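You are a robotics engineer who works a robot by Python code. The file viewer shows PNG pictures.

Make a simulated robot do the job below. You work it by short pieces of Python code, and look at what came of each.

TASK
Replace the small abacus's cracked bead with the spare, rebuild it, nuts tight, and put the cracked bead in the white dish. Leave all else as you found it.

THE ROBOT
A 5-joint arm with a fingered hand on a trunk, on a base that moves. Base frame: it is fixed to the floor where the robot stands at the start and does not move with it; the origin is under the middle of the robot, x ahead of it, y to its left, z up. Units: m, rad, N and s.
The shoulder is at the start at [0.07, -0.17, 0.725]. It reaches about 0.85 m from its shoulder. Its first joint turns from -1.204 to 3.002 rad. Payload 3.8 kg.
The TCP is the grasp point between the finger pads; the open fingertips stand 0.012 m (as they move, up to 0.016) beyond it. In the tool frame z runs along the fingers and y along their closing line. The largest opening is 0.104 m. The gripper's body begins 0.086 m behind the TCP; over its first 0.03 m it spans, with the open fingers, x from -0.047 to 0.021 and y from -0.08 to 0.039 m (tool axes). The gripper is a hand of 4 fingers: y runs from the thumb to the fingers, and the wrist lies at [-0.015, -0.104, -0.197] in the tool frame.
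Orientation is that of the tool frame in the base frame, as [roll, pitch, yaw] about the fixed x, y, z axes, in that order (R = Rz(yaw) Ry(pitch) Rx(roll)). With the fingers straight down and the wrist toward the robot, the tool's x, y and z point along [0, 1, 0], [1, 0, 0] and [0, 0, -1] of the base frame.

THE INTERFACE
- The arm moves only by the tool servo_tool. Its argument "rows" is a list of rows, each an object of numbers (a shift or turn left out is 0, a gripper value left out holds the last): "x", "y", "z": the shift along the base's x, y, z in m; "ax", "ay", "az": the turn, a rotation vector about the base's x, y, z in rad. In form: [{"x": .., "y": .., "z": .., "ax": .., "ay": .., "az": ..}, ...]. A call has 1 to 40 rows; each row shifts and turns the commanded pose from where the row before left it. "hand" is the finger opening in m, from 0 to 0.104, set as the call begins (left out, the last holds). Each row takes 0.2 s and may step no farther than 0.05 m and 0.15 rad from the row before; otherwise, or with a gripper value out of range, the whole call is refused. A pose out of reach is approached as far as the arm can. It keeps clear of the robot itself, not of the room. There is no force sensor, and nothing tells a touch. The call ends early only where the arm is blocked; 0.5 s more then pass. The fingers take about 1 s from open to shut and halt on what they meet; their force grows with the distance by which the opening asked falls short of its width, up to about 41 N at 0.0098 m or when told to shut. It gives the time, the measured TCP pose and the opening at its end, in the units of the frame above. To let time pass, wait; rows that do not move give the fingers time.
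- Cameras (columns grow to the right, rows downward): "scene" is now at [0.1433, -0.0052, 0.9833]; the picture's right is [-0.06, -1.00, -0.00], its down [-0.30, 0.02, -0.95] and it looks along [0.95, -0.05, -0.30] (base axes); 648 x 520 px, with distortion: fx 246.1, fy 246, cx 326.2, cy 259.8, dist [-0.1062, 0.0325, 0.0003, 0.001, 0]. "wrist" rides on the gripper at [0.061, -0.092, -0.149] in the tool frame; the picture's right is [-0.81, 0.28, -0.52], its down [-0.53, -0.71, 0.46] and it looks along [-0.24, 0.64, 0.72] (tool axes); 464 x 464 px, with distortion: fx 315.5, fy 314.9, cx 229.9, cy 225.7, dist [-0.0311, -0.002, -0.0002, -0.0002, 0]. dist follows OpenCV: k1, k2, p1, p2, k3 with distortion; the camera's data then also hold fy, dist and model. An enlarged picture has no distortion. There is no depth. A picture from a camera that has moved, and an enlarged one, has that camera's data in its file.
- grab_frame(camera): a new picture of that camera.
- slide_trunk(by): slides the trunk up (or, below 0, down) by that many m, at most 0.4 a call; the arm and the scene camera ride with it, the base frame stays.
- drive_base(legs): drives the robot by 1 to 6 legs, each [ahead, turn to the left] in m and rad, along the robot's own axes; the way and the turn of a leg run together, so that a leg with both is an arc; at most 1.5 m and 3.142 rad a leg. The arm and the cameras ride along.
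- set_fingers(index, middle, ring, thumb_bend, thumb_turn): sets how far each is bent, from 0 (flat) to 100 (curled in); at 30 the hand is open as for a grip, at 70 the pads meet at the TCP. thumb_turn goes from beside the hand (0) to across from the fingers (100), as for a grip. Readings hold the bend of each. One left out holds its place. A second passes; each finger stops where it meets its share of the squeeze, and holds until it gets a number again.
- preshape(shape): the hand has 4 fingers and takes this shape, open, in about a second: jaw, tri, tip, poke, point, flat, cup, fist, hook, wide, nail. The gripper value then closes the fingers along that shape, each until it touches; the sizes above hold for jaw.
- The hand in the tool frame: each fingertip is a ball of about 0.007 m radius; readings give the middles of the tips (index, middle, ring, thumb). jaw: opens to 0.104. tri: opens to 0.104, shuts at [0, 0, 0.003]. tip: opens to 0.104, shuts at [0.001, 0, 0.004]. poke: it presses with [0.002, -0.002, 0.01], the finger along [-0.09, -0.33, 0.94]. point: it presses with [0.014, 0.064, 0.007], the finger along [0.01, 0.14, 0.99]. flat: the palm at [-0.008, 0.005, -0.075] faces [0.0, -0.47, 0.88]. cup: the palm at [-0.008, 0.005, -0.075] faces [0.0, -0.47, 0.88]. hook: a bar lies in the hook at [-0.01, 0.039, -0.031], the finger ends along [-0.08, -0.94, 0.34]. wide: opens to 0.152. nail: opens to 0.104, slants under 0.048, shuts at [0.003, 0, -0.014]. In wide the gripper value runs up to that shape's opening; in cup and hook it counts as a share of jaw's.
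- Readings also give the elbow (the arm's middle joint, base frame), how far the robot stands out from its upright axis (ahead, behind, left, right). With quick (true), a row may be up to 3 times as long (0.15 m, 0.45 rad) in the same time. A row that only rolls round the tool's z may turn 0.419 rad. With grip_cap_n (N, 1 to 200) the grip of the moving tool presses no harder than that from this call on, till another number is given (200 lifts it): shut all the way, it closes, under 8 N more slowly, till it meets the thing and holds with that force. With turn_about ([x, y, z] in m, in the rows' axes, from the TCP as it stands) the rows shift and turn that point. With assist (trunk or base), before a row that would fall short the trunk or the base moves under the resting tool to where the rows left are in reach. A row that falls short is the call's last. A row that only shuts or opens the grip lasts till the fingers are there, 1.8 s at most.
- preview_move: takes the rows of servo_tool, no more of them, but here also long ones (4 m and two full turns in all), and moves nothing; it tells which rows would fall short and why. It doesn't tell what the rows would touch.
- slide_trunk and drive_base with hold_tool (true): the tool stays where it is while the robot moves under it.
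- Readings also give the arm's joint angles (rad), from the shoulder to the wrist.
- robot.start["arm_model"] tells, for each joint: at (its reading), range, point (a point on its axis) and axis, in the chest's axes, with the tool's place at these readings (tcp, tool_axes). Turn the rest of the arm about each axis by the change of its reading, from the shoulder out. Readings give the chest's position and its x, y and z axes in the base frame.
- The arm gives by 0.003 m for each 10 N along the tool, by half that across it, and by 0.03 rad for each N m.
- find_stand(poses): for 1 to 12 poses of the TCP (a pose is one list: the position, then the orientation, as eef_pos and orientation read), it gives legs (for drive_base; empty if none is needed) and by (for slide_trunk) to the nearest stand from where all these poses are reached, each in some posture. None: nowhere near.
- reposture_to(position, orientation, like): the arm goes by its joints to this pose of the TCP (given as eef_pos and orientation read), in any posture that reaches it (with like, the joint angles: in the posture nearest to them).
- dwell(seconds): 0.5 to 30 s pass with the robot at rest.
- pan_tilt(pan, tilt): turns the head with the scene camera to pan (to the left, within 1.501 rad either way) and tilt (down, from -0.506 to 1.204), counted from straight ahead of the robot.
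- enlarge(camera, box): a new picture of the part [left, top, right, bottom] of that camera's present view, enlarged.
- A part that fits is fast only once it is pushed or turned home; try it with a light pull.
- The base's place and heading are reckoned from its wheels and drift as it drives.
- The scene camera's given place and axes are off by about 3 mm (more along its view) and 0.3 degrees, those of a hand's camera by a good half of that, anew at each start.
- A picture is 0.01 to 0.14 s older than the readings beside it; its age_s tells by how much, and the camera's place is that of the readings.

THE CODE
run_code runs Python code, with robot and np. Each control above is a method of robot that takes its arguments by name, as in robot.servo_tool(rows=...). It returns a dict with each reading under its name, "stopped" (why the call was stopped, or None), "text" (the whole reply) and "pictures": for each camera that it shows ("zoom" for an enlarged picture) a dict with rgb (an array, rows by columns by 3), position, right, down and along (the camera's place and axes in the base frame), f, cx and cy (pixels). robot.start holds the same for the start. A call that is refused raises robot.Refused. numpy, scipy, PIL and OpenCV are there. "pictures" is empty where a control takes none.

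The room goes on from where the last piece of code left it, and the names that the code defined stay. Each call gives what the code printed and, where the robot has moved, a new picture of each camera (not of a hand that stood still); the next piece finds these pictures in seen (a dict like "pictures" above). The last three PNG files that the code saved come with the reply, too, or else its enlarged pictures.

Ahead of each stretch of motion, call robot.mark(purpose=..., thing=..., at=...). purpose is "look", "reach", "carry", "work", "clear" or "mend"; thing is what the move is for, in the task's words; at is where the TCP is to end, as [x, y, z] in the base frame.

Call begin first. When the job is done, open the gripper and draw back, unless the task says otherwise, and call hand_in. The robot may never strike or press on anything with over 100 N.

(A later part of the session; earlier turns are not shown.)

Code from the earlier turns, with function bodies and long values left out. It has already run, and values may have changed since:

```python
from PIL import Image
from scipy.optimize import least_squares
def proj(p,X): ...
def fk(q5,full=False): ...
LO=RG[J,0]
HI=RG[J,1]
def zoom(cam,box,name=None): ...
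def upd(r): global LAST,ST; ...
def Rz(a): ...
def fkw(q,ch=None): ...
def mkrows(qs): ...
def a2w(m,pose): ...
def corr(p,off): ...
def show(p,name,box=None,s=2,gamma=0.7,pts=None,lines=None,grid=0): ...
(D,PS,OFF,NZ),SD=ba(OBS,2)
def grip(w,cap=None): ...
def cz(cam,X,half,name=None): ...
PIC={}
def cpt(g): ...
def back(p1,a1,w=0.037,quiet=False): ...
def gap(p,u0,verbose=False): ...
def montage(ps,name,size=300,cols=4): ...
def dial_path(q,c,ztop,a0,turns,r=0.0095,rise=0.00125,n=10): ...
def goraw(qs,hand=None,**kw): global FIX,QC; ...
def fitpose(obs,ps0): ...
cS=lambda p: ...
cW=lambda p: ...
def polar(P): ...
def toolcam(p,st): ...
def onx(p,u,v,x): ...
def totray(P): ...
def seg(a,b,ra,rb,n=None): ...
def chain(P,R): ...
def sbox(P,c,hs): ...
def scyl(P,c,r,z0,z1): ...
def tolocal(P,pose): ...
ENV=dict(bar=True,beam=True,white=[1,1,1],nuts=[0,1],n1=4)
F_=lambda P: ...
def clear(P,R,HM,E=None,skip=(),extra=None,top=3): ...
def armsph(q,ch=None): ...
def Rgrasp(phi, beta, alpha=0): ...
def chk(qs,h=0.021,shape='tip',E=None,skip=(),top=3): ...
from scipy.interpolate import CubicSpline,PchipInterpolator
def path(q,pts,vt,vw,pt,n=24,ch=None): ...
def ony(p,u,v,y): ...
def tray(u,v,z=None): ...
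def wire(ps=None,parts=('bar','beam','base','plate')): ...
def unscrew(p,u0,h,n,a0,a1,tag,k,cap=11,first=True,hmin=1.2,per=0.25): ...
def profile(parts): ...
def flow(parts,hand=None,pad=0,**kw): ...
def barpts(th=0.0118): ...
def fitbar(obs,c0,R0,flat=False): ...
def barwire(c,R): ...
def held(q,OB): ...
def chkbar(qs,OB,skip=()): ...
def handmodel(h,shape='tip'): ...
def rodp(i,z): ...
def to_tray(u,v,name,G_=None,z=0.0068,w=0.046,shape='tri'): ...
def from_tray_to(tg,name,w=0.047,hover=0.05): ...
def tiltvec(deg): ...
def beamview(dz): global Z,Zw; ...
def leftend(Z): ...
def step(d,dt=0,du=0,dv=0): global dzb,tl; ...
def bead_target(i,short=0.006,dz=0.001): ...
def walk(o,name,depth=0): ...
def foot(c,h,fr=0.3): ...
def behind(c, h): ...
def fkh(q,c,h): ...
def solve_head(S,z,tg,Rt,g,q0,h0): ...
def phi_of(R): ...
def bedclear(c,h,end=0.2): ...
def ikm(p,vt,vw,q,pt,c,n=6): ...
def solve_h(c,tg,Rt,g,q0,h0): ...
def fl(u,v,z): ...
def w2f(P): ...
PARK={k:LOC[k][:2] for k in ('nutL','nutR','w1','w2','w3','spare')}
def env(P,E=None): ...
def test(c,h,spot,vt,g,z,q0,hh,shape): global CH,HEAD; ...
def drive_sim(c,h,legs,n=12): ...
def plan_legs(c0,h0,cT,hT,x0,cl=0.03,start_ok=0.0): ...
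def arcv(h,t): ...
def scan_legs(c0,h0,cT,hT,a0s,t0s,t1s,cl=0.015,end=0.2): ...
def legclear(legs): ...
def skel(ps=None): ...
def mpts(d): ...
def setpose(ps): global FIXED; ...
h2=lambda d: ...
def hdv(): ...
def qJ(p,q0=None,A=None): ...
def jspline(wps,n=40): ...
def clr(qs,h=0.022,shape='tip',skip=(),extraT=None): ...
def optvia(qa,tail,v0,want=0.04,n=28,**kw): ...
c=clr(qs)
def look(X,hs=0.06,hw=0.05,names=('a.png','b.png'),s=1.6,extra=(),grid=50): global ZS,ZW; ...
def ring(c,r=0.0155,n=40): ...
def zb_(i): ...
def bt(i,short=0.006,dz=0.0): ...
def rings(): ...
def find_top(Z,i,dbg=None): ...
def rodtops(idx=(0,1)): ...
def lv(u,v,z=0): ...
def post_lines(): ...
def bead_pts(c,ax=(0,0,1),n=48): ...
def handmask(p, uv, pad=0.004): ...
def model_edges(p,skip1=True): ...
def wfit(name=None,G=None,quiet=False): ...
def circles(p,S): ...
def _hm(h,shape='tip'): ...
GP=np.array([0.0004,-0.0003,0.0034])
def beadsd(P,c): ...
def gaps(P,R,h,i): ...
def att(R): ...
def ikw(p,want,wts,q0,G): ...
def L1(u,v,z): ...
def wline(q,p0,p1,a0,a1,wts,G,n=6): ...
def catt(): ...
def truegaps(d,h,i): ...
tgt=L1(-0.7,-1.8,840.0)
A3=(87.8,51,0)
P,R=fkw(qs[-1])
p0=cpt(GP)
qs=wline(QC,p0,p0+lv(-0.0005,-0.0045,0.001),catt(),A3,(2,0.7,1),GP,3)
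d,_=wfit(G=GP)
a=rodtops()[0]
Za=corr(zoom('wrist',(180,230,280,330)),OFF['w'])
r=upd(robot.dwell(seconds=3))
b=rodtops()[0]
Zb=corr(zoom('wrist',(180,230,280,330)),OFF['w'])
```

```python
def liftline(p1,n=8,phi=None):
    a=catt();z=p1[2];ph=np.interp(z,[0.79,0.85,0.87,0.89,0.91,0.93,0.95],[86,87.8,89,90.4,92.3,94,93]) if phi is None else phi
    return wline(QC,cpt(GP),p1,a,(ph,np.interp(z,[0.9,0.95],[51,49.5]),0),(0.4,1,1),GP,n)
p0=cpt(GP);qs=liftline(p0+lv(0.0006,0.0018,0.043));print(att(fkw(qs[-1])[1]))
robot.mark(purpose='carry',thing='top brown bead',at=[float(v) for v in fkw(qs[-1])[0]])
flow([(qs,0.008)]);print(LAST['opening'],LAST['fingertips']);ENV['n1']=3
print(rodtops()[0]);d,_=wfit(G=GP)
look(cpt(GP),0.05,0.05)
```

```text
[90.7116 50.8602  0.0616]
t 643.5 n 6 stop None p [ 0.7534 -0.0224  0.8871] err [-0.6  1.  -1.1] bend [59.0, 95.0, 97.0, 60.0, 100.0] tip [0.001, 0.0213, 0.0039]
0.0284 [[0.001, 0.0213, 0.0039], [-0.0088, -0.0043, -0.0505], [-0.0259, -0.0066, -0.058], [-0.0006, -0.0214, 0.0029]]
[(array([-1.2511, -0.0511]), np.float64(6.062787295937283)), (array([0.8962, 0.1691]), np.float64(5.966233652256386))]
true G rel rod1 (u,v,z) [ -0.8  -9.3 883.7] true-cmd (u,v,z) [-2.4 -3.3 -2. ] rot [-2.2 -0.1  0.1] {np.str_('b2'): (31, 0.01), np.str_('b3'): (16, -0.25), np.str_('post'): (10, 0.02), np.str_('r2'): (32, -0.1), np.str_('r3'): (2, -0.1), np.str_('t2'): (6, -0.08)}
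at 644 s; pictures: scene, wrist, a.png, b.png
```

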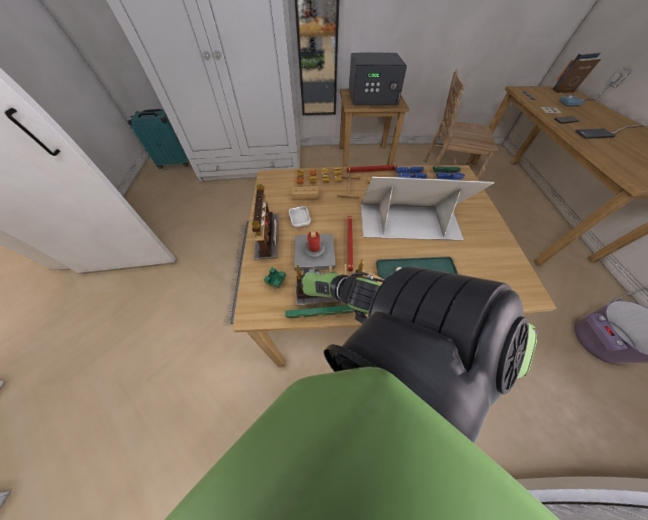

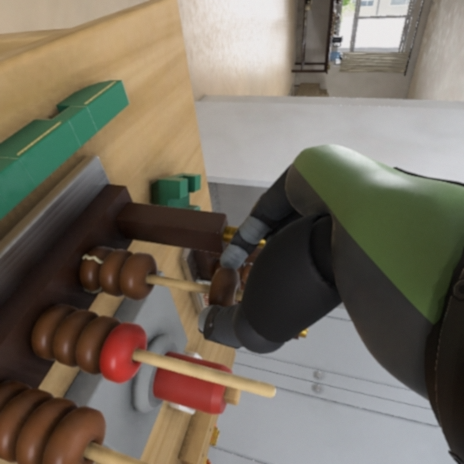

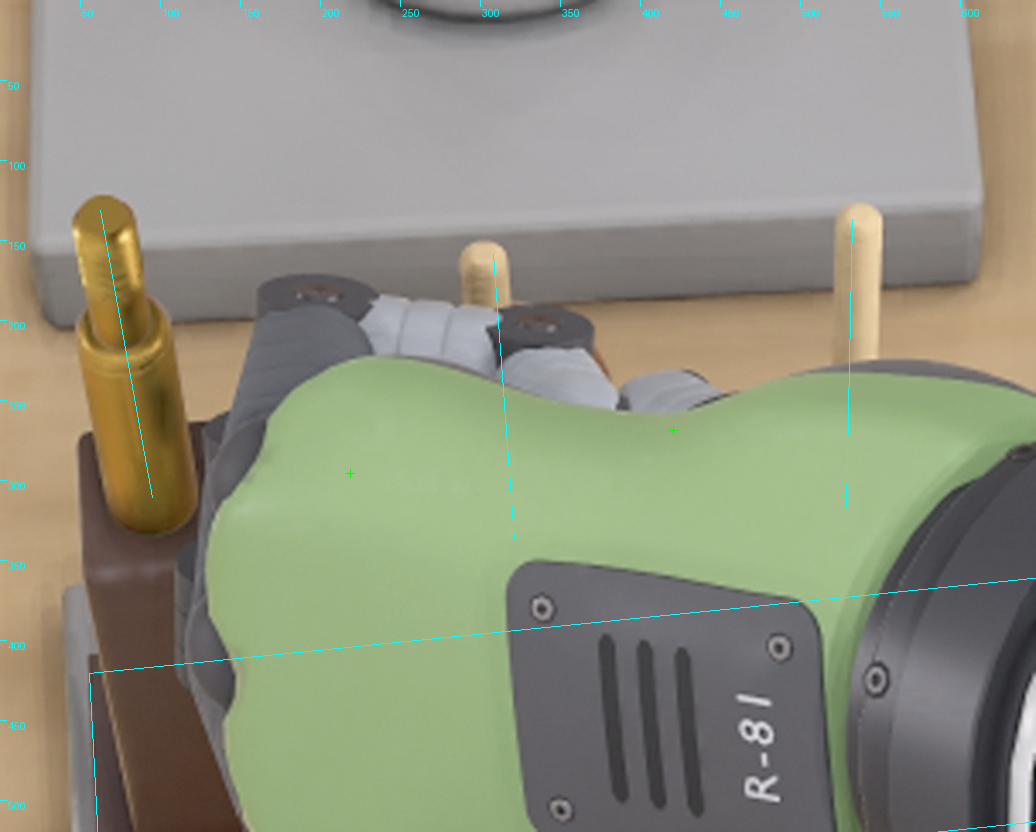

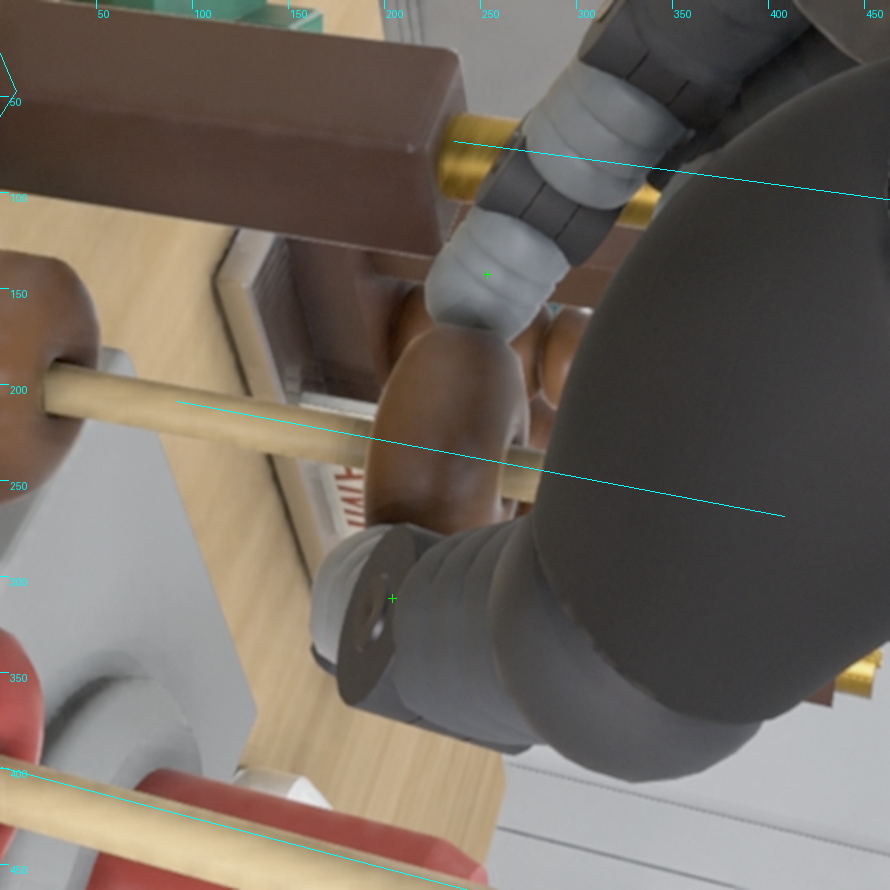

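```python
R51=Rgrasp(90,51);HDT=R51.T@(R51[:,2]*[1,1,0]/np.linalg.norm(R51[:2,2]));UPT=R51.T@np.array([0,0,1.]);YT_=np.array([0,1.,0])
def beadT(s):
    c=GP+HDT*s;return np.array([np.r_[c+0.008*(np.cos(a)*HDT+np.sin(a)*YT_),0.0075] for a in np.linspace(0,2*np.pi,9)[:-1]])
def wpath(q,pts,G,n=24,be=51,wb=1.0,phi=None,wp=0.08):
    pts=np.array(pts,float);d=np.r_[0,np.cumsum(np.linalg.norm(np.diff(pts,axis=0),axis=1))];f=PchipInterpolator(d,pts,axis=0);out=[];a0=att(fkw(q)[1])
    for s in np.linspace(0,1,n+1)[1:]:
        b=min(1,s*2);a=att(fkw(q)[1]);ph=a[0] if phi is None else a0[0]*(1-s)+phi*s
        q=ikw(f(s*d[-1]),(ph,a0[1]*(1-b)+be*b,a0[2]*(1-b)),(wp,wb,wb),q,G);out.append(q)
    return out
def show_att(qs,k=4): print([att(fkw(q)[1]).round(0).tolist() for q in qs[::k]+[qs[-1]]],'margin',np.minimum(np.array(qs)-LO,HI-np.array(qs)).min().round(2))
SPOT={'b3':(-0.255,-0.032),'b2':(-0.2,-0.032),'b1':(-0.228,-0.088),'cracked':(0.125,-0.095)}
def plan_park(name,s,shift=(0,0),hover=0.006):
    G=GP+HDT*s;p0=cpt(GP);q1=liftline(np.r_[(p0+lv(*shift))[:2],0.941],10)
    P,R=fkw(q1[-1]);b0=P+R@G;tg=fl(*SPOT[name],0.7685)
    pts=[b0,b0+lv(-0.012,-0.028,0.002),b0+lv(-0.06,-0.045,-0.015),tg*0.75+b0*0.25+lv(0,-0.02,0.04),tg+[0,0,0.03]]
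    q2=wpath(q1[-1],pts,G,24,phi=89);q3=wpath(q2[-1],[tg+[0,0,0.03],tg+[0,0,hover]],G,5,wp=0.01)
    return q1,q2,q3,tg,G
q1,q2,q3,tg,GH=plan_park('b3',0.009,(0.001,0));show_att(q1+q2+q3)
c=clr(q2+q3,0.0215,'tip',extraT=beadT(0.009));print((c*1000).round(0));assert c.min()>2
robot.mark(purpose='carry',thing='top brown bead',at=[float(v) for v in fkw(q3[-1])[0]])
flow([(q1,0.01),(q2,0.025),(q3,0.01)]);print(LAST['opening'],LAST['fingertips'])
print(rodtops((0,1,2))[0])
look(tg,0.06,0.04,extra=[ring(np.r_[tg[:2],0.76],0.0085),ring(cpt(GH))])
```

```text
[[91.0, 51.0, 0.0], [93.0, 50.0, 0.0], [94.0, 49.0, 1.0], [89.0, 49.0, 1.0], [86.0, 50.0, 1.0], [86.0, 51.0, 0.0], [87.0, 51.0, 0.0], [88.0, 51.0, 0.0], [90.0, 51.0, -0.0], [90.0, 51.0, 0.0], [90.0, 51.0, 0.0]] margin 0.12
[11. 15. 20. 21. 20. 20. 24. 27. 31. 37. 44. 49. 51. 55. 61. 67. 70. 67. 65. 59. 52. 47. 40. 31. 26. 21. 17. 12.  7.]
Traceback (most recent call last):
  File "code143", line 19, in <module>
    c=clr(q2+q3,0.0215,'tip',extraT=beadT(0.009));print((c*1000).round(0));assert c.min()>2
                                                                                  ^^^^^^^^^
AssertionError
at 644 s; pictures: none, as the robot has not moved
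```

```python
assert c.min()>0.002
robot.mark(purpose='carry',thing='top brown bead',at=[float(v) for v in fkw(q3[-1])[0]])
flow([(q1,0.01),(q2,0.025),(q3,0.01)]);print(LAST['opening'],LAST['fingertips'])
print(rodtops((0,1,2))[0])
look(tg,0.06,0.04,extra=[ring(np.r_[tg[:2],0.76],0.0085),ring(cpt(GH))])
```

```text
Traceback (most recent call last):
  File "code144", line 3, in <module>
    flow([(q1,0.01),(q2,0.025),(q3,0.01)]);print(LAST['opening'],LAST['fingertips'])
    ~~~~^^^^^^^^^^^^^^^^^^^^^^^^^^^^^^^^^^
  File "code63", line 25, in flow
    return goraw(qs,hand=hand,**kw)
  File "code35", line 16, in goraw
    if not t.startswith('every'): raise Exception(t)
                                  ^^^^^^^^^^^^^^^^^^
Exception: would fall short: row 14, 15, 16, 17, 18, 19, 20, 21, 23 (row 14: the arm would meet the robot's body; short by 0.014 m and 0.0 rad; another posture of the arm reaches the last pose; with assist the robot looks for a place from which the rows are in reach)
fingertips at the last pose, as now bent (base frame): [[0.77, 0.211, 0.773], [0.732, 0.191, 0.815], [0.735, 0.188, 0.832], [0.764, 0.17, 0.775]]
at 644 s; pictures: scene, wrist
```

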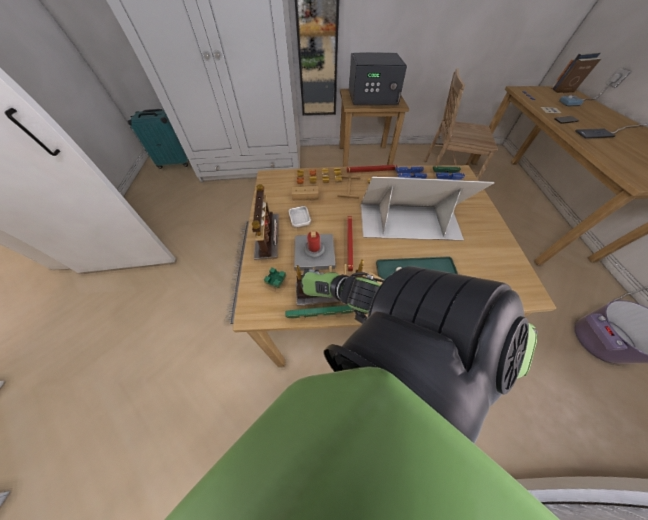

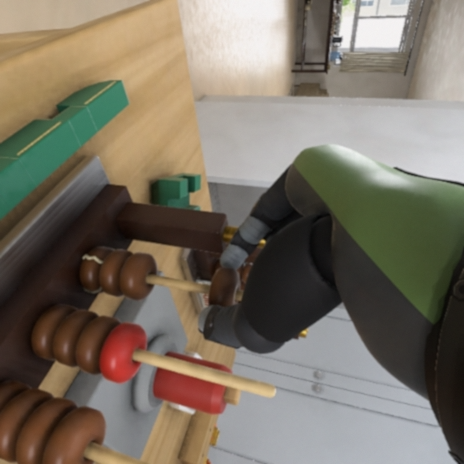

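```python
def pv(qs,q0=None):
    q0=QC if q0 is None else q0
    rows=mkrows([QC]+list(qs));t=robot.preview_move(rows=rows)['text'];return t.split('\n')[0][:150]
def pvparts(parts):
    qs=profile(parts)
    if len(qs)>40: qs=[qs[int(i)] for i in np.linspace(0,len(qs)-1,40).round()]
    return pv(qs),qs
t,qq=pvparts([(q1,0.01),(q2,0.025),(q3,0.01)])
for i in range(10,27):
    T,Pj=fk(qq[i],True);print(i+1,qq[i].round(2),'wrist(chest)',Pj[3].round(3),'elbow',Pj[2].round(3),(tolocal(fkw(qq[i])[0][None],PS[1])[0]).round(3))
b0=fkw(q1[-1])[0]+fkw(q1[-1])[1]@GH
cands={'over':[b0,b0+lv(-0.012,0.003,0.014),b0+lv(-0.05,0.008,0.019),b0+lv(-0.10,0.008,0.005),tg*0.8+b0*0.2+lv(0,0.0,0.045),tg+[0,0,0.03]],
 'down':[b0,b0+lv(-0.003,-0.022,-0.001),b0+lv(-0.015,-0.04,-0.03),b0+lv(-0.06,-0.05,-0.085),tg*0.8+b0*0.2+lv(0,-0.02,0.01),tg+[0,0,0.03]]}
for k,pts in cands.items():
    qa=wpath(q1[-1],pts,GH,28,phi=89);show_att(qa);print(k,pvparts([(q1,0.01),(qa,0.025)])[0],(clr(qa,0.0215,'tip',extraT=beadT(0.009))*1000).round(0))
```

```text
11 [-0.54  0.29  2.37 -0.81 -0.81] wrist(chest) [ 0.207 -0.215 -0.257] elbow [-0.071 -0.268 -0.294] [-0.094 -0.051  0.933]
12 [-0.5   0.16  2.32 -0.79 -0.95] wrist(chest) [ 0.217 -0.196 -0.269] elbow [-0.064 -0.223 -0.309] [-0.116 -0.054  0.923]
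13 [-0.46  0.06  2.25 -0.76 -1.05] wrist(chest) [ 0.229 -0.181 -0.284] elbow [-0.054 -0.191 -0.317] [-0.136 -0.054  0.91 ]
14 [-0.42 -0.    2.17 -0.71 -1.12] wrist(chest) [ 0.242 -0.169 -0.3  ] elbow [-0.042 -0.168 -0.322] [-0.156 -0.052  0.895]
15 [-0.38 -0.05  2.09 -0.67 -1.17] wrist(chest) [ 0.257 -0.158 -0.315] elbow [-0.028 -0.152 -0.326] [-0.175 -0.049  0.88 ]
16 [-0.34 -0.09  2.01 -0.63 -1.21] wrist(chest) [ 0.272 -0.148 -0.331] elbow [-0.013 -0.141 -0.329] [-0.193 -0.045  0.865]
17 [-0.29 -0.11  1.91 -0.58 -1.24] wrist(chest) [ 0.286 -0.139 -0.347] elbow [ 0.001 -0.132 -0.331] [-0.211 -0.041  0.849]
18 [-0.25 -0.13  1.82 -0.53 -1.26] wrist(chest) [ 0.3   -0.131 -0.363] elbow [ 0.017 -0.126 -0.334] [-0.229 -0.037  0.832]
19 [-0.2  -0.14  1.72 -0.48 -1.28] wrist(chest) [ 0.315 -0.124 -0.38 ] elbow [ 0.033 -0.122 -0.335] [-0.245 -0.032  0.815]
20 [-0.16 -0.15  1.64 -0.44 -1.28] wrist(chest) [ 0.325 -0.119 -0.392] elbow [ 0.045 -0.121 -0.336] [-0.256 -0.028  0.803]
21 [-0.15 -0.14  1.59 -0.41 -1.28] wrist(chest) [ 0.327 -0.118 -0.401] elbow [ 0.049 -0.121 -0.337] [-0.258 -0.027  0.794]
22 [-0.14 -0.14  1.55 -0.37 -1.28] wrist(chest) [ 0.327 -0.118 -0.411] elbow [ 0.052 -0.123 -0.337] [-0.258 -0.027  0.784]
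23 [-0.14 -0.14  1.52 -0.34 -1.27] wrist(chest) [ 0.327 -0.118 -0.418] elbow [ 0.054 -0.124 -0.337] [-0.258 -0.027  0.777]
Traceback (most recent call last):
  File "code145", line 10, in <module>
    T,Pj=fk(qq[i],True);print(i+1,qq[i].round(2),'wrist(chest)',Pj[3].round(3),'elbow',Pj[2].round(3),(tolocal(fkw(qq[i])[0][None],PS[1])[0]).round(3))
            ~~^^^
IndexError: list index out of range
at 644 s; pictures: scene, wrist
```

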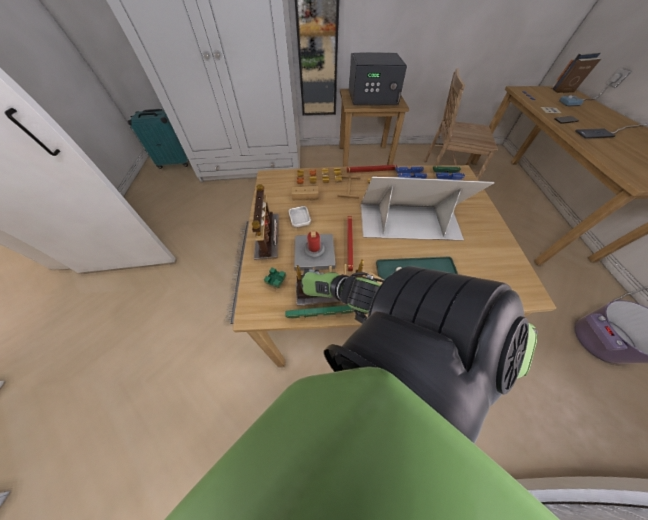

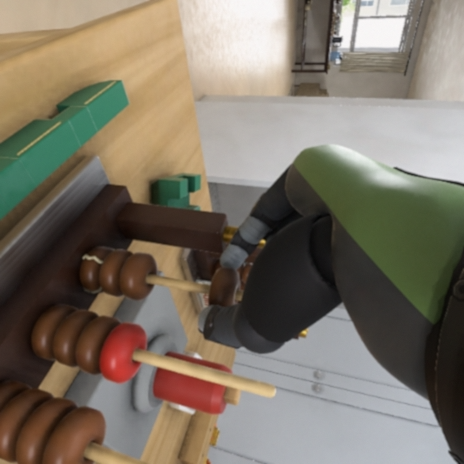

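```python
def elb(q):
    e=fk(q,True)[1][2];return np.hypot(max(e[0]+0.05,0),max(-e[1]-0.088,0))-0.106
print([round(elb(q),3) for q in qq[10:]])
q0_=np.array([-0.2,-0.1,1.6,-0.35,-1.2])
for sp in [(-0.2,-0.032),(-0.255,-0.032),(-0.265,0.0),(-0.27,0.04),(-0.2,-0.088),(-0.255,-0.088)]:
    out=[]
    for be,al in [(51,0),(45,0),(57,0),(51,-4),(51,4),(51,8)]:
        q=ikw(fl(*sp,0.768),(89,be,al),(0.001,1,1),q0_,GH);out.append((be,al,int(att(fkw(q)[1])[0]),round(float(elb(q)),3)))
    print(sp,out)
```

```text
[np.float64(0.074), np.float64(0.029), np.float64(-0.003), np.float64(-0.025), np.float64(-0.038), np.float64(-0.042), np.float64(-0.039), np.float64(-0.029), np.float64(-0.016), np.float64(-0.005), np.float64(-0.001), np.float64(0.001), np.float64(0.004)]
(-0.2, -0.032) [(51, 0, 87, -0.012), (45, 0, 84, -0.005), (57, 0, 89, -0.017), (51, -4, 85, -0.013), (51, 4, 89, -0.01), (51, 8, 91, -0.008)]
(-0.255, -0.032) [(51, 0, 89, 0.006), (45, 0, 87, 0.014), (57, 0, 91, 0.001), (51, -4, 87, 0.003), (51, 4, 92, 0.009), (51, 8, 94, 0.012)]
(-0.265, 0.0) [(51, 0, 89, 0.038), (45, 0, 87, 0.046), (57, 0, 91, 0.033), (51, -4, 87, 0.036), (51, 4, 91, 0.041), (51, 8, 94, 0.045)]
(-0.27, 0.04) [(51, 0, 88, 0.076), (45, 0, 85, 0.084), (57, 0, 90, 0.071), (51, -4, 86, 0.073), (51, 4, 90, 0.079), (51, 8, 92, 0.082)]
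(-0.2, -0.088) [(51, 0, 88, -0.064), (45, 0, 86, -0.058), (57, 0, 89, -0.068), (51, -4, 86, -0.065), (51, 4, 90, -0.062), (51, 8, 93, -0.06)]
(-0.255, -0.088) [(51, 0, 90, -0.038), (45, 0, 89, -0.032), (57, 0, 91, -0.041), (51, -4, 88, -0.04), (51, 4, 93, -0.035), (51, 8, 96, -0.032)]
at 644 s; pictures: none, as the robot has not moved
```

```python
def mapspots(us,vs,z=0.772,be=51):
    qrow=np.array([-0.8,0.65,1.45,0.4,-0.65])
    print('      '+' '.join(f'{u:6.3f}' for u in us))
    for v in vs:
        q=qrow;s=''
        for j,u in enumerate(us):
            try:
                qn=ikw(fl(u,v,z),(95,be,0),(0.001,1,1),q,GH);a=att(fkw(qn)[1]);assert abs(a[1]-be)<1 and abs(a[2])<1 and qn[2]>0.2
                q=qn
                if j==0: qrow=qn
                c=clr([q],0.026,'tip',skip=('table',),extraT=beadT(0.009))[0];s+=f' {c*1000:6.0f}'
            except AssertionError: s+='      .'
        print(f'{v:6.3f}'+s)
mapspots(np.arange(0.11,0.47,0.02),np.arange(-0.11,0.17,0.02))
```

```text
0.110  0.130  0.150  0.170  0.190  0.210  0.230  0.250  0.270  0.290  0.310  0.330  0.350  0.370  0.390  0.410  0.430  0.450
-0.110     16     22     13      7      6      6      6      3     -8     -8     -9      4      6      6      6      .      .      .
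-0.090      4     10     -5     -6     -6     -6     -6    -12    -17     -9     -9     -7     -6     -6     -6      .      .      .
-0.070     -3      7     -5     -6     -5     -6    -14    -19    -11     -9    -11    -15     -6     -5     -7      .      .      .
-0.050     -6     -1     -5     -6     -5    -16    -18     -9     -9    -13    -18    -17    -12    -15    -15      .      .      .
-0.030     -6     -3     -5     -6    -18    -17     -9     -9    -13    -20    -17    -10    -12     -8    -13      .      .      .
-0.010    -11     -4     -5    -18    -16     -9     -9    -15    -20    -15    -15    -15     -8     -4     -4      .      .      .
 0.010    -15    -15    -19    -16     -9    -10    -15    -19    -15    -15    -11    -12    -15    -15    -15      .      .      .
 0.030    -17    -19    -16     -9    -11    -17    -19    -13    -14    -15    -15    -12    -13    -12    -12      .      .      .
 0.050    -20    -16     -9    -13    -18    -17    -12    -15    -15     -6     -7    -12     -5      2      6      .      .      .
 0.070    -22    -10     -5    -10    -17    -10    -12     -9    -13    -15     -7     -2      2     10     18      .      .      .
 0.090    -21     -9     -5     -6    -10     -3     -3      3      4     -6     -4      4      4      4      4      .      .      .
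 0.110    -11     -7     -4     -6     -6     -6     -6     -6     -6     -6     -6     -6     -6     -6     -6      .      .      .
 0.130    -11     -8     -1     -2     -1     -1     -1     -1     -2     -2     -3     -3     -3     -4     -5      .      .      .
 0.150    -11     -8      4      4      5      8      8      8      8      8      7      6      6      5      4      .      .      .
 0.170    -11     -8      4      4      5     12     18     18     18     17     17     16     16     15     14      .      .      .
at 644 s; pictures: none, as the robot has not moved
```

```python
us=np.arange(-0.28,-0.13,0.02);print('      '+' '.join(f'{u:9.2f}' for u in us))
for v in np.arange(-0.05,0.11,0.02):
    s=''
    for u in us:
        q=ikw(fl(u,v,0.768),(89,51,0),(0.001,1,1),q0_,GH);s+=f' {clr([q],0.026,"tip",skip=("table",),extraT=beadT(0.009))[0]*1000:4.0f}/{elb(q)*1000:4.0f}'
    print(f'{v:6.2f}'+s)
Z=cz('scene',fl(-0.22,0.03,0.76),0.13)
def gridl(us,vs,z=0.76): return [np.array([fl(u,v,z) for v in (vs[0],vs[-1])]) for u in us]+[np.array([fl(u,v,z) for u in (us[0],us[-1])]) for v in vs]
show(Z,'a.png',None,1.6,lines=[proj(Z,l) for l in gridl([-0.3,-0.25,-0.2,-0.15],[-0.1,-0.05,0,0.05,0.1])])
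```

```text
-0.28     -0.26     -0.24     -0.22     -0.20     -0.18     -0.16     -0.14
 -0.05   71/   5   59/  -7   40/ -17   23/ -24    5/ -29  -11/ -28  -13/ -23  -13/ -14
 -0.03   54/  21   43/  10   35/   1   23/  -6    6/ -10   -6/ -10   -6/  -7   -6/   1
 -0.01   37/  38   28/  27   16/  18   13/  12    9/   8    5/   7    5/  10   -5/  16
  0.01   24/  55   11/  45    0/  36   -7/  30   -7/  26   -7/  24   -7/  26  -10/  31
  0.03   13/  72   -3/  62  -10/  54  -20/  47  -22/  43  -22/  41  -22/  42  -12/  46
  0.05    6/  90  -11/  80  -24/  72  -25/  65  -25/  60  -24/  58  -25/  58  -25/  61
  0.07    5/ 108  -12/  98  -24/  90  -25/  83  -25/  78  -24/  75  -25/  74  -25/  75
  0.09    5/ 126  -11/ 116  -24/ 108  -25/ 100  -25/  95  -24/  91  -25/  90  -31/  90
at 644 s; pictures: a.png
```

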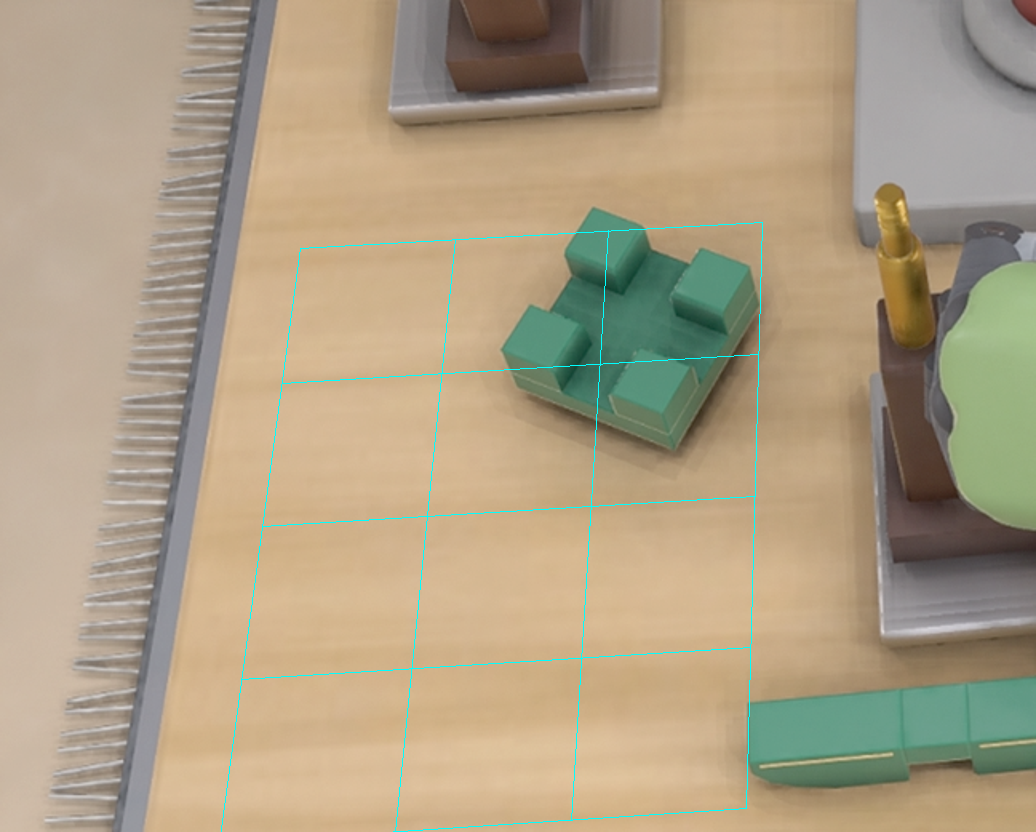

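```python
SPOT={'b3':(-0.277,0.05),'b2':(-0.277,-0.012),'b1':(-0.21,-0.007),'cracked':(0.39,0.07)}
def left_way(b0,tg):
    # from just above rod 1's top, over the left stud, to 3 cm above a left parking place
    r1=rodp(0,0);uT=tolocal(tg[None],PS[1])[0]
    return [b0,r1+lv(-0.012,0.008,0.957),r1+lv(-0.045,0.022,0.963),r1+lv(-0.095,0.03,0.945),a2w((uT[0]*0.85-0.141*0.15,max(uT[1]*0.6+0.012,0.015),0.865),PS[1]),tg+[0,0,0.03]]
def plan_park(name,s,shift=(0,0),hover=0.006):
    G=GP+HDT*s;p0=cpt(GP);q1=liftline(np.r_[(p0+lv(*shift))[:2],0.939],10)
    P,R=fkw(q1[-1]);b0=P+R@G;tg=fl(*SPOT[name],0.7685)
    q2=wpath(q1[-1],left_way(b0,tg),G,28,phi=89,wb=0.6);q3=wpath(q2[-1],[tg+[0,0,0.03],tg+[0,0,hover]],G,5,wp=0.01)
    return q1,q2,q3,tg,G
for nm in ('b1','b2','b3'):
    q1,q2,q3,tg,GH=plan_park(nm,0.009,(0.001,0));show_att(q1+q2+q3,5)
    c=clr(q2+q3,0.0215,'tip',extraT=beadT(0.009));print((c*1000).round(0),min(elb(q) for q in q2+q3),pvparts([(q1,0.01),(q2,0.025),(q3,0.01)])[0])
```

```text
[[91.0, 51.0, 0.0], [94.0, 50.0, 0.0], [95.0, 49.0, 1.0], [80.0, 50.0, 1.0], [82.0, 51.0, 0.0], [85.0, 51.0, 0.0], [86.0, 51.0, 0.0], [87.0, 51.0, 0.0], [87.0, 51.0, 0.0], [87.0, 51.0, 0.0]] margin 0.15
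[14. 13. 12. 13. 16. 16. 18. 14. 13. 13. 14. 17. 22. 27. 33. 40. 45. 50. 55. 59. 60. 61. 52. 43. 34. 25. 17. 12. 10. 10. 10. 10.  7.] 0.005117545783818858 every row is in reach
Traceback (most recent call last):
  File "code149", line 12, in <module>
    q1,q2,q3,tg,GH=plan_park(nm,0.009,(0.001,0));show_att(q1+q2+q3,5)
                   ~~~~~~~~~^^^^^^^^^^^^^^^^^^^^
  File "code149", line 9, in plan_park
    q2=wpath(q1[-1],left_way(b0,tg),G,28,phi=89,wb=0.6);q3=wpath(q2[-1],[tg+[0,0,0.03],tg+[0,0,hover]],G,5,wp=0.01)
  File "code143", line 8, in wpath
    q=ikw(f(s*d[-1]),(ph,a0[1]*(1-b)+be*b,a0[2]*(1-b)),(wp,wb,wb),q,G);out.append(q)
  File "code138", line 11, in ikw
    P,R=fkw(r.x);e=np.linalg.norm(P+R@G-p);assert e<2e-4,(e,r.x);return r.x
                                                  ^^^^^^
AssertionError: (np.float64(0.0002227408070202967), array([-0.6867,  1.1203,  2.1727, -0.1551, -0.2048]))
at 644 s; pictures: scene, wrist
```

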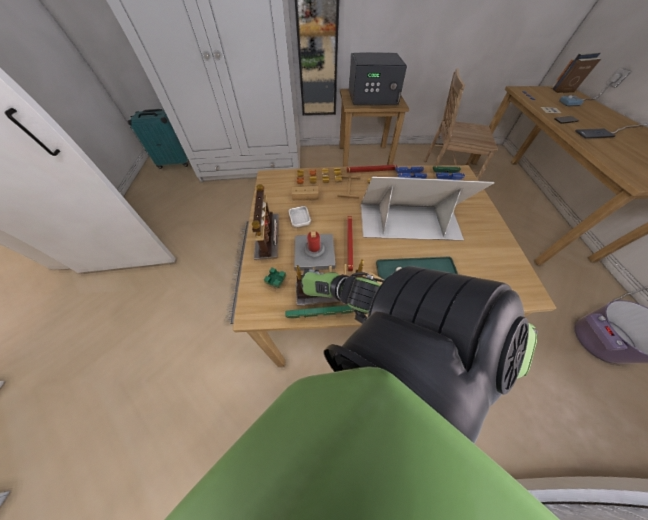

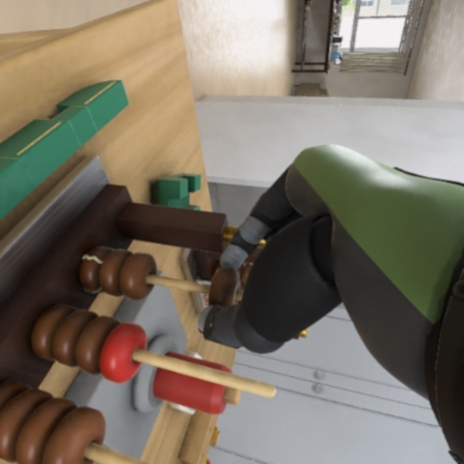

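```python
def ikw(p,want,wts,q0,G):
    want=np.array(want,float);wts=np.array(wts,float)
    def f(q):
        P,R=fkw(q);return np.r_[(P+R@G-p)*20000,(att(R)-want)*wts]
    r=least_squares(f,np.clip(q0,LO+0.03,HI-0.03),bounds=(LO+0.02,HI-0.02),xtol=1e-10,ftol=1e-10,max_nfev=300)
    P,R=fkw(r.x);e=np.linalg.norm(P+R@G-p);assert e<3e-4,(e,r.x);return r.x
def liftline(p1,n=8,q=None,G=None):
    q=QC if q is None else q;G=GP if G is None else G;P,R=fkw(q);p0=P+R@G;a0=att(R);out=[]
    tab=lambda z:np.array([np.interp(z,[0.79,0.85,0.88,0.91,0.94],[86,87.5,89,90,89]),np.interp(z,[0.88,0.94],[51,49]),np.interp(z,[0.9,0.94],[0,1])])
    for s in np.linspace(0,1,n+1)[1:]:
        p=p0*(1-s)+np.array(p1)*s;q=ikw(p,tab(p[2])+(a0-tab(p0[2]))*max(0,1-2*s),(0.7,1,1),q,G);out.append(q)
    return out
def viaq(q,pts,G,want=(87,50,0.5),wts=(0.6,1,1)):
    out=[]
    for p in pts: q=ikw(p,want,wts,q,G);out.append(q)
    return out
def plan_park(name,s,shift=(0,0),hover=0.006):
    G=GP+HDT*s;p0=cpt(GP);q1=liftline(np.r_[(p0+lv(*shift))[:2],0.939],10)
    P,R=fkw(q1[-1]);b0=P+R@G;tg=fl(*SPOT[name],0.7685);W=left_way(b0,tg)
    V=viaq(q1[-1],W[1:-1],G);V.append(ikw(W[-1],(89,51,0),(0.001,1,1),V[-1],G));q2=jspline([q1[-1]]+V,30)
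    q3=wpath(q2[-1],[tg+[0,0,0.03],tg+[0,0,hover]],G,5,wp=0.001)
    return q1,q2,q3,tg,G
for nm in ('b1','b2','b3'):
    q1,q2,q3,tg,GH=plan_park(nm,0.009,(0.001,0));show_att(q1+q2+q3,4)
    c=clr(q2+q3,0.0215,'tip',extraT=beadT(0.009));print((c*1000).round(0),min(elb(q) for q in q2+q3),pvparts([(q1,0.01),(q2,0.025),(q3,0.01)])[0])
```

```text
[[91.0, 51.0, 0.0], [91.0, 49.0, 1.0], [90.0, 48.0, 2.0], [88.0, 49.0, 1.0], [84.0, 51.0, 1.0], [83.0, 52.0, -0.0], [82.0, 52.0, -0.0], [84.0, 50.0, 1.0], [86.0, 50.0, 1.0], [87.0, 50.0, 1.0], [87.0, 51.0, 0.0], [87.0, 51.0, 0.0], [87.0, 51.0, 0.0]] margin 0.15
[13. 11. 11. 11. 11. 11. 12. 13. 16. 16. 17. 19. 18. 17. 17. 16. 15. 18. 25. 35. 43. 52. 59. 61. 56. 45. 35. 25. 17. 12. 10. 10. 10. 10.  7.] 0.005489105273166067 every row is in reach
[[91.0, 51.0, 0.0], [91.0, 49.0, 1.0], [90.0, 48.0, 2.0], [88.0, 49.0, 1.0], [84.0, 51.0, 1.0], [82.0, 52.0, -0.0], [82.0, 52.0, 1.0], [85.0, 50.0, 1.0], [89.0, 50.0, -0.0], [90.0, 50.0, 0.0], [91.0, 51.0, -0.0], [90.0, 51.0, 0.0], [90.0, 51.0, 0.0]] margin 0.15
[13. 11. 11. 11. 11. 12. 12. 14. 16. 16. 18. 17. 15. 13. 12. 14. 20. 31. 45. 61. 78. 91. 82. 73. 64. 57. 50. 45. 42. 31. 26. 21. 17. 12.  7.] 0.019722433369858447 every row is in reach
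[[91.0, 51.0, 0.0], [91.0, 49.0, 1.0], [90.0, 48.0, 2.0], [88.0, 49.0, 1.0], [84.0, 51.0, 1.0], [82.0, 52.0, -0.0], [82.0, 51.0, 1.0], [84.0, 50.0, 1.0], [87.0, 50.0, 0.0], [88.0, 50.0, 0.0], [88.0, 51.0, 0.0], [88.0, 51.0, 0.0], [88.0, 51.0, 0.0]] margin 0.15
[13. 11. 11. 11. 11. 12. 13. 14. 16. 16. 18. 15. 12. 11. 11. 16. 23. 34. 47. 63. 79. 84. 77. 66. 57. 48. 40. 33. 27. 20. 17. 15. 12. 10.  7.] 0.04262508760216534 every row is in reach
at 644 s; pictures: scene, wrist
```

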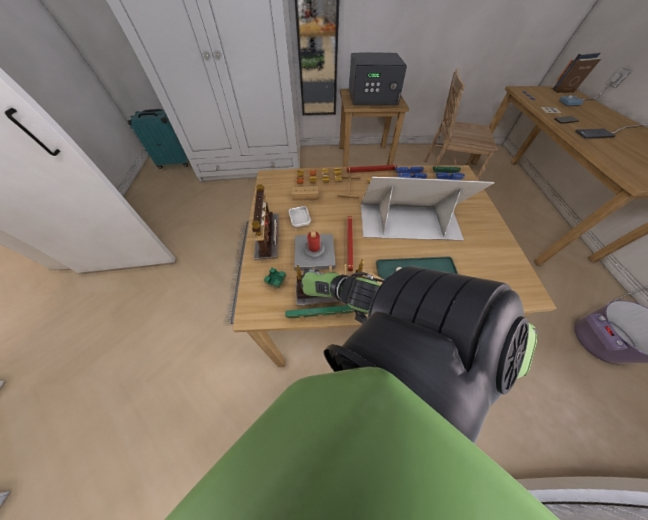

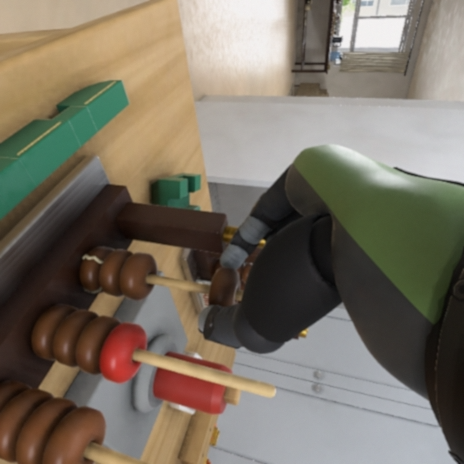

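```python
robot.mark(purpose='carry',thing='top brown bead',at=[float(v) for v in fkw(q3[-1])[0]])
flow([(q1,0.01),(q2,0.025),(q3,0.01)]);print(LAST['opening'],LAST['fingertips'])
print(rodtops((0,1,2))[0])
look(tg,0.06,0.04,extra=[ring(np.r_[cpt(GH)[:2],0.76],0.0085),ring(cpt(GH))])
```

```text
t 649.3 n 23 stop None p [0.8484 0.1982 0.7759] err [-1.4  0.1 -1.1] bend [59.0, 95.0, 97.0, 60.0, 100.0] tip [0.001, 0.0213, 0.0039]
0.0284 [[0.001, 0.0213, 0.0039], [-0.0088, -0.0043, -0.0505], [-0.0259, -0.0066, -0.058], [-0.0006, -0.0214, 0.0029]]
[(array([-0.0559, -0.6692]), np.float64(5.950482561065671)), (array([0.9448, 0.0235]), np.float64(5.967338300254708)), (array([ 0.2213, -1.0773]), np.float64(5.60738748652957))]
at 649 s; pictures: scene, wrist, a.png, b.png
```

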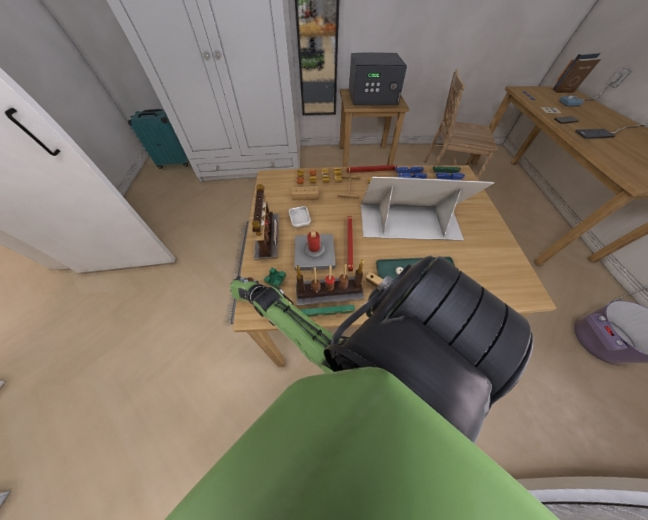

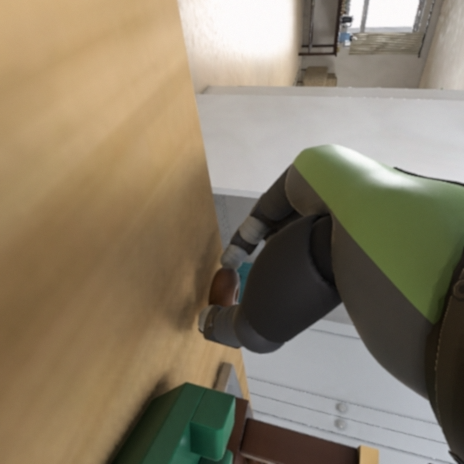

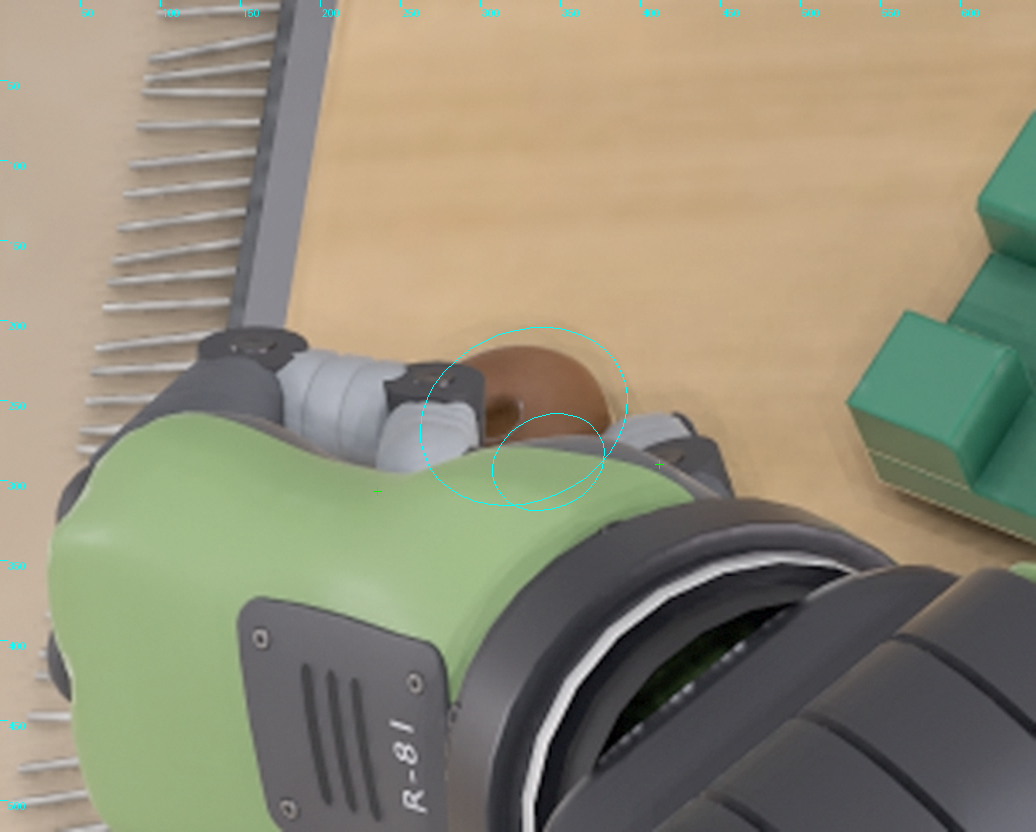

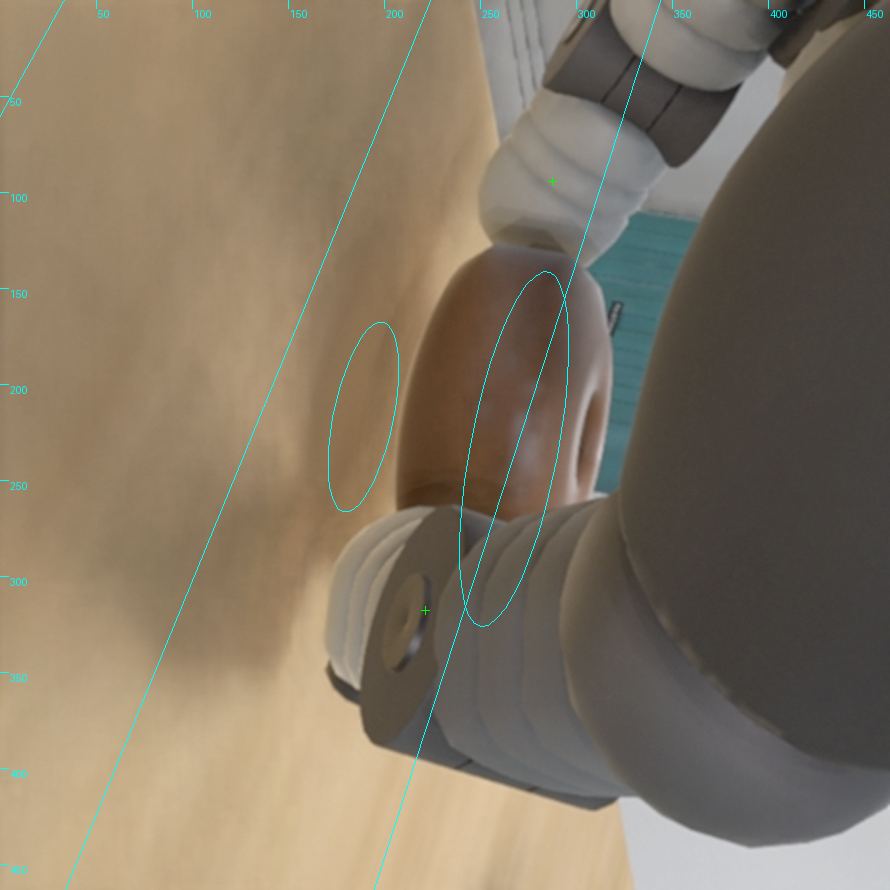

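```python
RT={0:np.zeros(2),1:np.array([0.8,0.4]),2:np.zeros(2)}
def rodax(i,z):
    f=(z-0.778)/(0.923-0.778);return rodp(i,z)+lv(*(RT[i]*f/1000))
_me=model_edges
def model_edges(p):
    X,N,tag=_me(p);X=X.copy()
    for k,t in enumerate(tag):
        if t in ('r2','t2','b2','r3','t3','b3'):
            i=int(t[1])-1;X[k]+=(rodax(i,X[k,2])-rodp(i,X[k,2]))*(1.6 if t[0]=='b' else 1)
    return X,N,tag
def upd_rt(idx=(0,1)):
    out,_=rodtops(idx)
    for i,(o,w) in zip(idx,out):
        if 5<w<6.8: RT[i]=o-np.array([(0,-0.25),(0.1,-0.35),(0.2,-1.0)][i])
    print('rod tops',{i:RT[i].round(1).tolist() for i in idx},[round(w,1) for _,w in out])
def setdown(G,dz,name,w=0.031):
    p0=cpt(G);qs=wpath(QC,[p0,p0-[0,0,dz]],G,3,wp=0.001);robot.mark(purpose='carry',thing=name,at=[float(v) for v in fkw(qs[-1])[0]])
    flow([(qs,0.003)]);robot.mark(purpose='clear',thing=name,at=[float(v) for v in fkw(QC)[0]]);grip(w,3)
def back_to_rod(z_end,s=0.007,d=np.zeros(3)):
    p0=cpt(GP);q1=wpath(QC,[p0,p0+lv(0,-0.002,0.012),p0+lv(0,-0.002,0.03)],GP,4,wp=0.001)
    top=rodp(0,0.939)-hdv()*s-d;W=left_way(top,p0)[::-1]
    V=viaq(q1[-1],[w-hdv()*s for w in W[1:-1]]+[top],GP);q2=jspline([q1[-1]]+V,30);q3=liftline(np.r_[top[:2],z_end],8,q2[-1])
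    return q1,q2,q3
setdown(GH,0.0052,'top brown bead')
PIC['b3_down']=corr(zoom('wrist',(170,220,290,340)),OFF['w']);PUT={'b3':QC.copy()}
q1,q2,q3=back_to_rod(0.864,0.007,lv(-0.0015,-0.002));PARK['b3']=np.array(SPOT['b3'])+[0,-0.002]
c=clr(q2+q3,0.0235);print((c*1000).round(0),min(elb(q) for q in q2));assert c.min()>0.001
robot.mark(purpose='reach',thing='second brown bead on the left rod',at=[float(v) for v in fkw(q3[-1])[0]])
flow([(q1,0.012),(q2,0.032),(q3,0.016)]);print(LAST['opening'],LAST['fingertips'])
upd_rt();d,_=wfit('c.png',G=GP)
look(cpt(GP)-[0,0,0.02],0.07,0.05,extra=rings())
```

```text
t 650.0 n 2 stop None p [0.8494 0.1987 0.7711] err [-0.4  0.6 -0.7] bend [59.0, 95.0, 97.0, 60.0, 100.0] tip [0.001, 0.0213, 0.0039]
t 650.7 grip 0.031 stop None p [0.849  0.1988 0.7711] op 0.0302 bend [59.0, 95.0, 97.0, 59.0, 100.0] tips [0.0005, 0.0223, 0.0049] [0.0002, -0.0219, 0.0027]
[25. 32. 39. 47. 55. 65. 75. 86. 81. 65. 49. 36. 24. 16. 11. 11. 12. 15. 19. 23. 23. 18. 15. 14. 12. 11. 10.  8.  9. 12. 12. 11. 10. 10. 10.  6.  5.
  3.] 0.04107706075330865
t 655.3 n 20 stop None p [ 0.754  -0.0227  0.8671] err [-1.1  0.2  0.6] bend [59.0, 93.0, 95.0, 58.0, 100.0] tip [-0.0007, 0.0207, 0.0036]
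0.0312 [[-0.0007, 0.0207, 0.0036], [-0.0089, -0.0042, -0.0477], [-0.0251, -0.0067, -0.0551], [-0.0001, -0.023, 0.0034]]
rod tops {0: [-0.0, -0.2], 1: [0.8, 0.6]} [np.float64(5.9), np.float64(5.9)]
true G rel rod1 (u,v,z) [ -0.4  -7.1 863.7] true-cmd (u,v,z) [-1.4 -2.1 -0.3] rot [ 3.4  0.  -0.5] {np.str_('b2'): (30, 0.07), np.str_('b3'): (15, 0.08), np.str_('post'): (14, -0.94), np.str_('r2'): (32, 0.02), np.str_('t2'): (6, 0.06)}
at 655 s; pictures: scene, wrist, c.png, a.png, b.png
```

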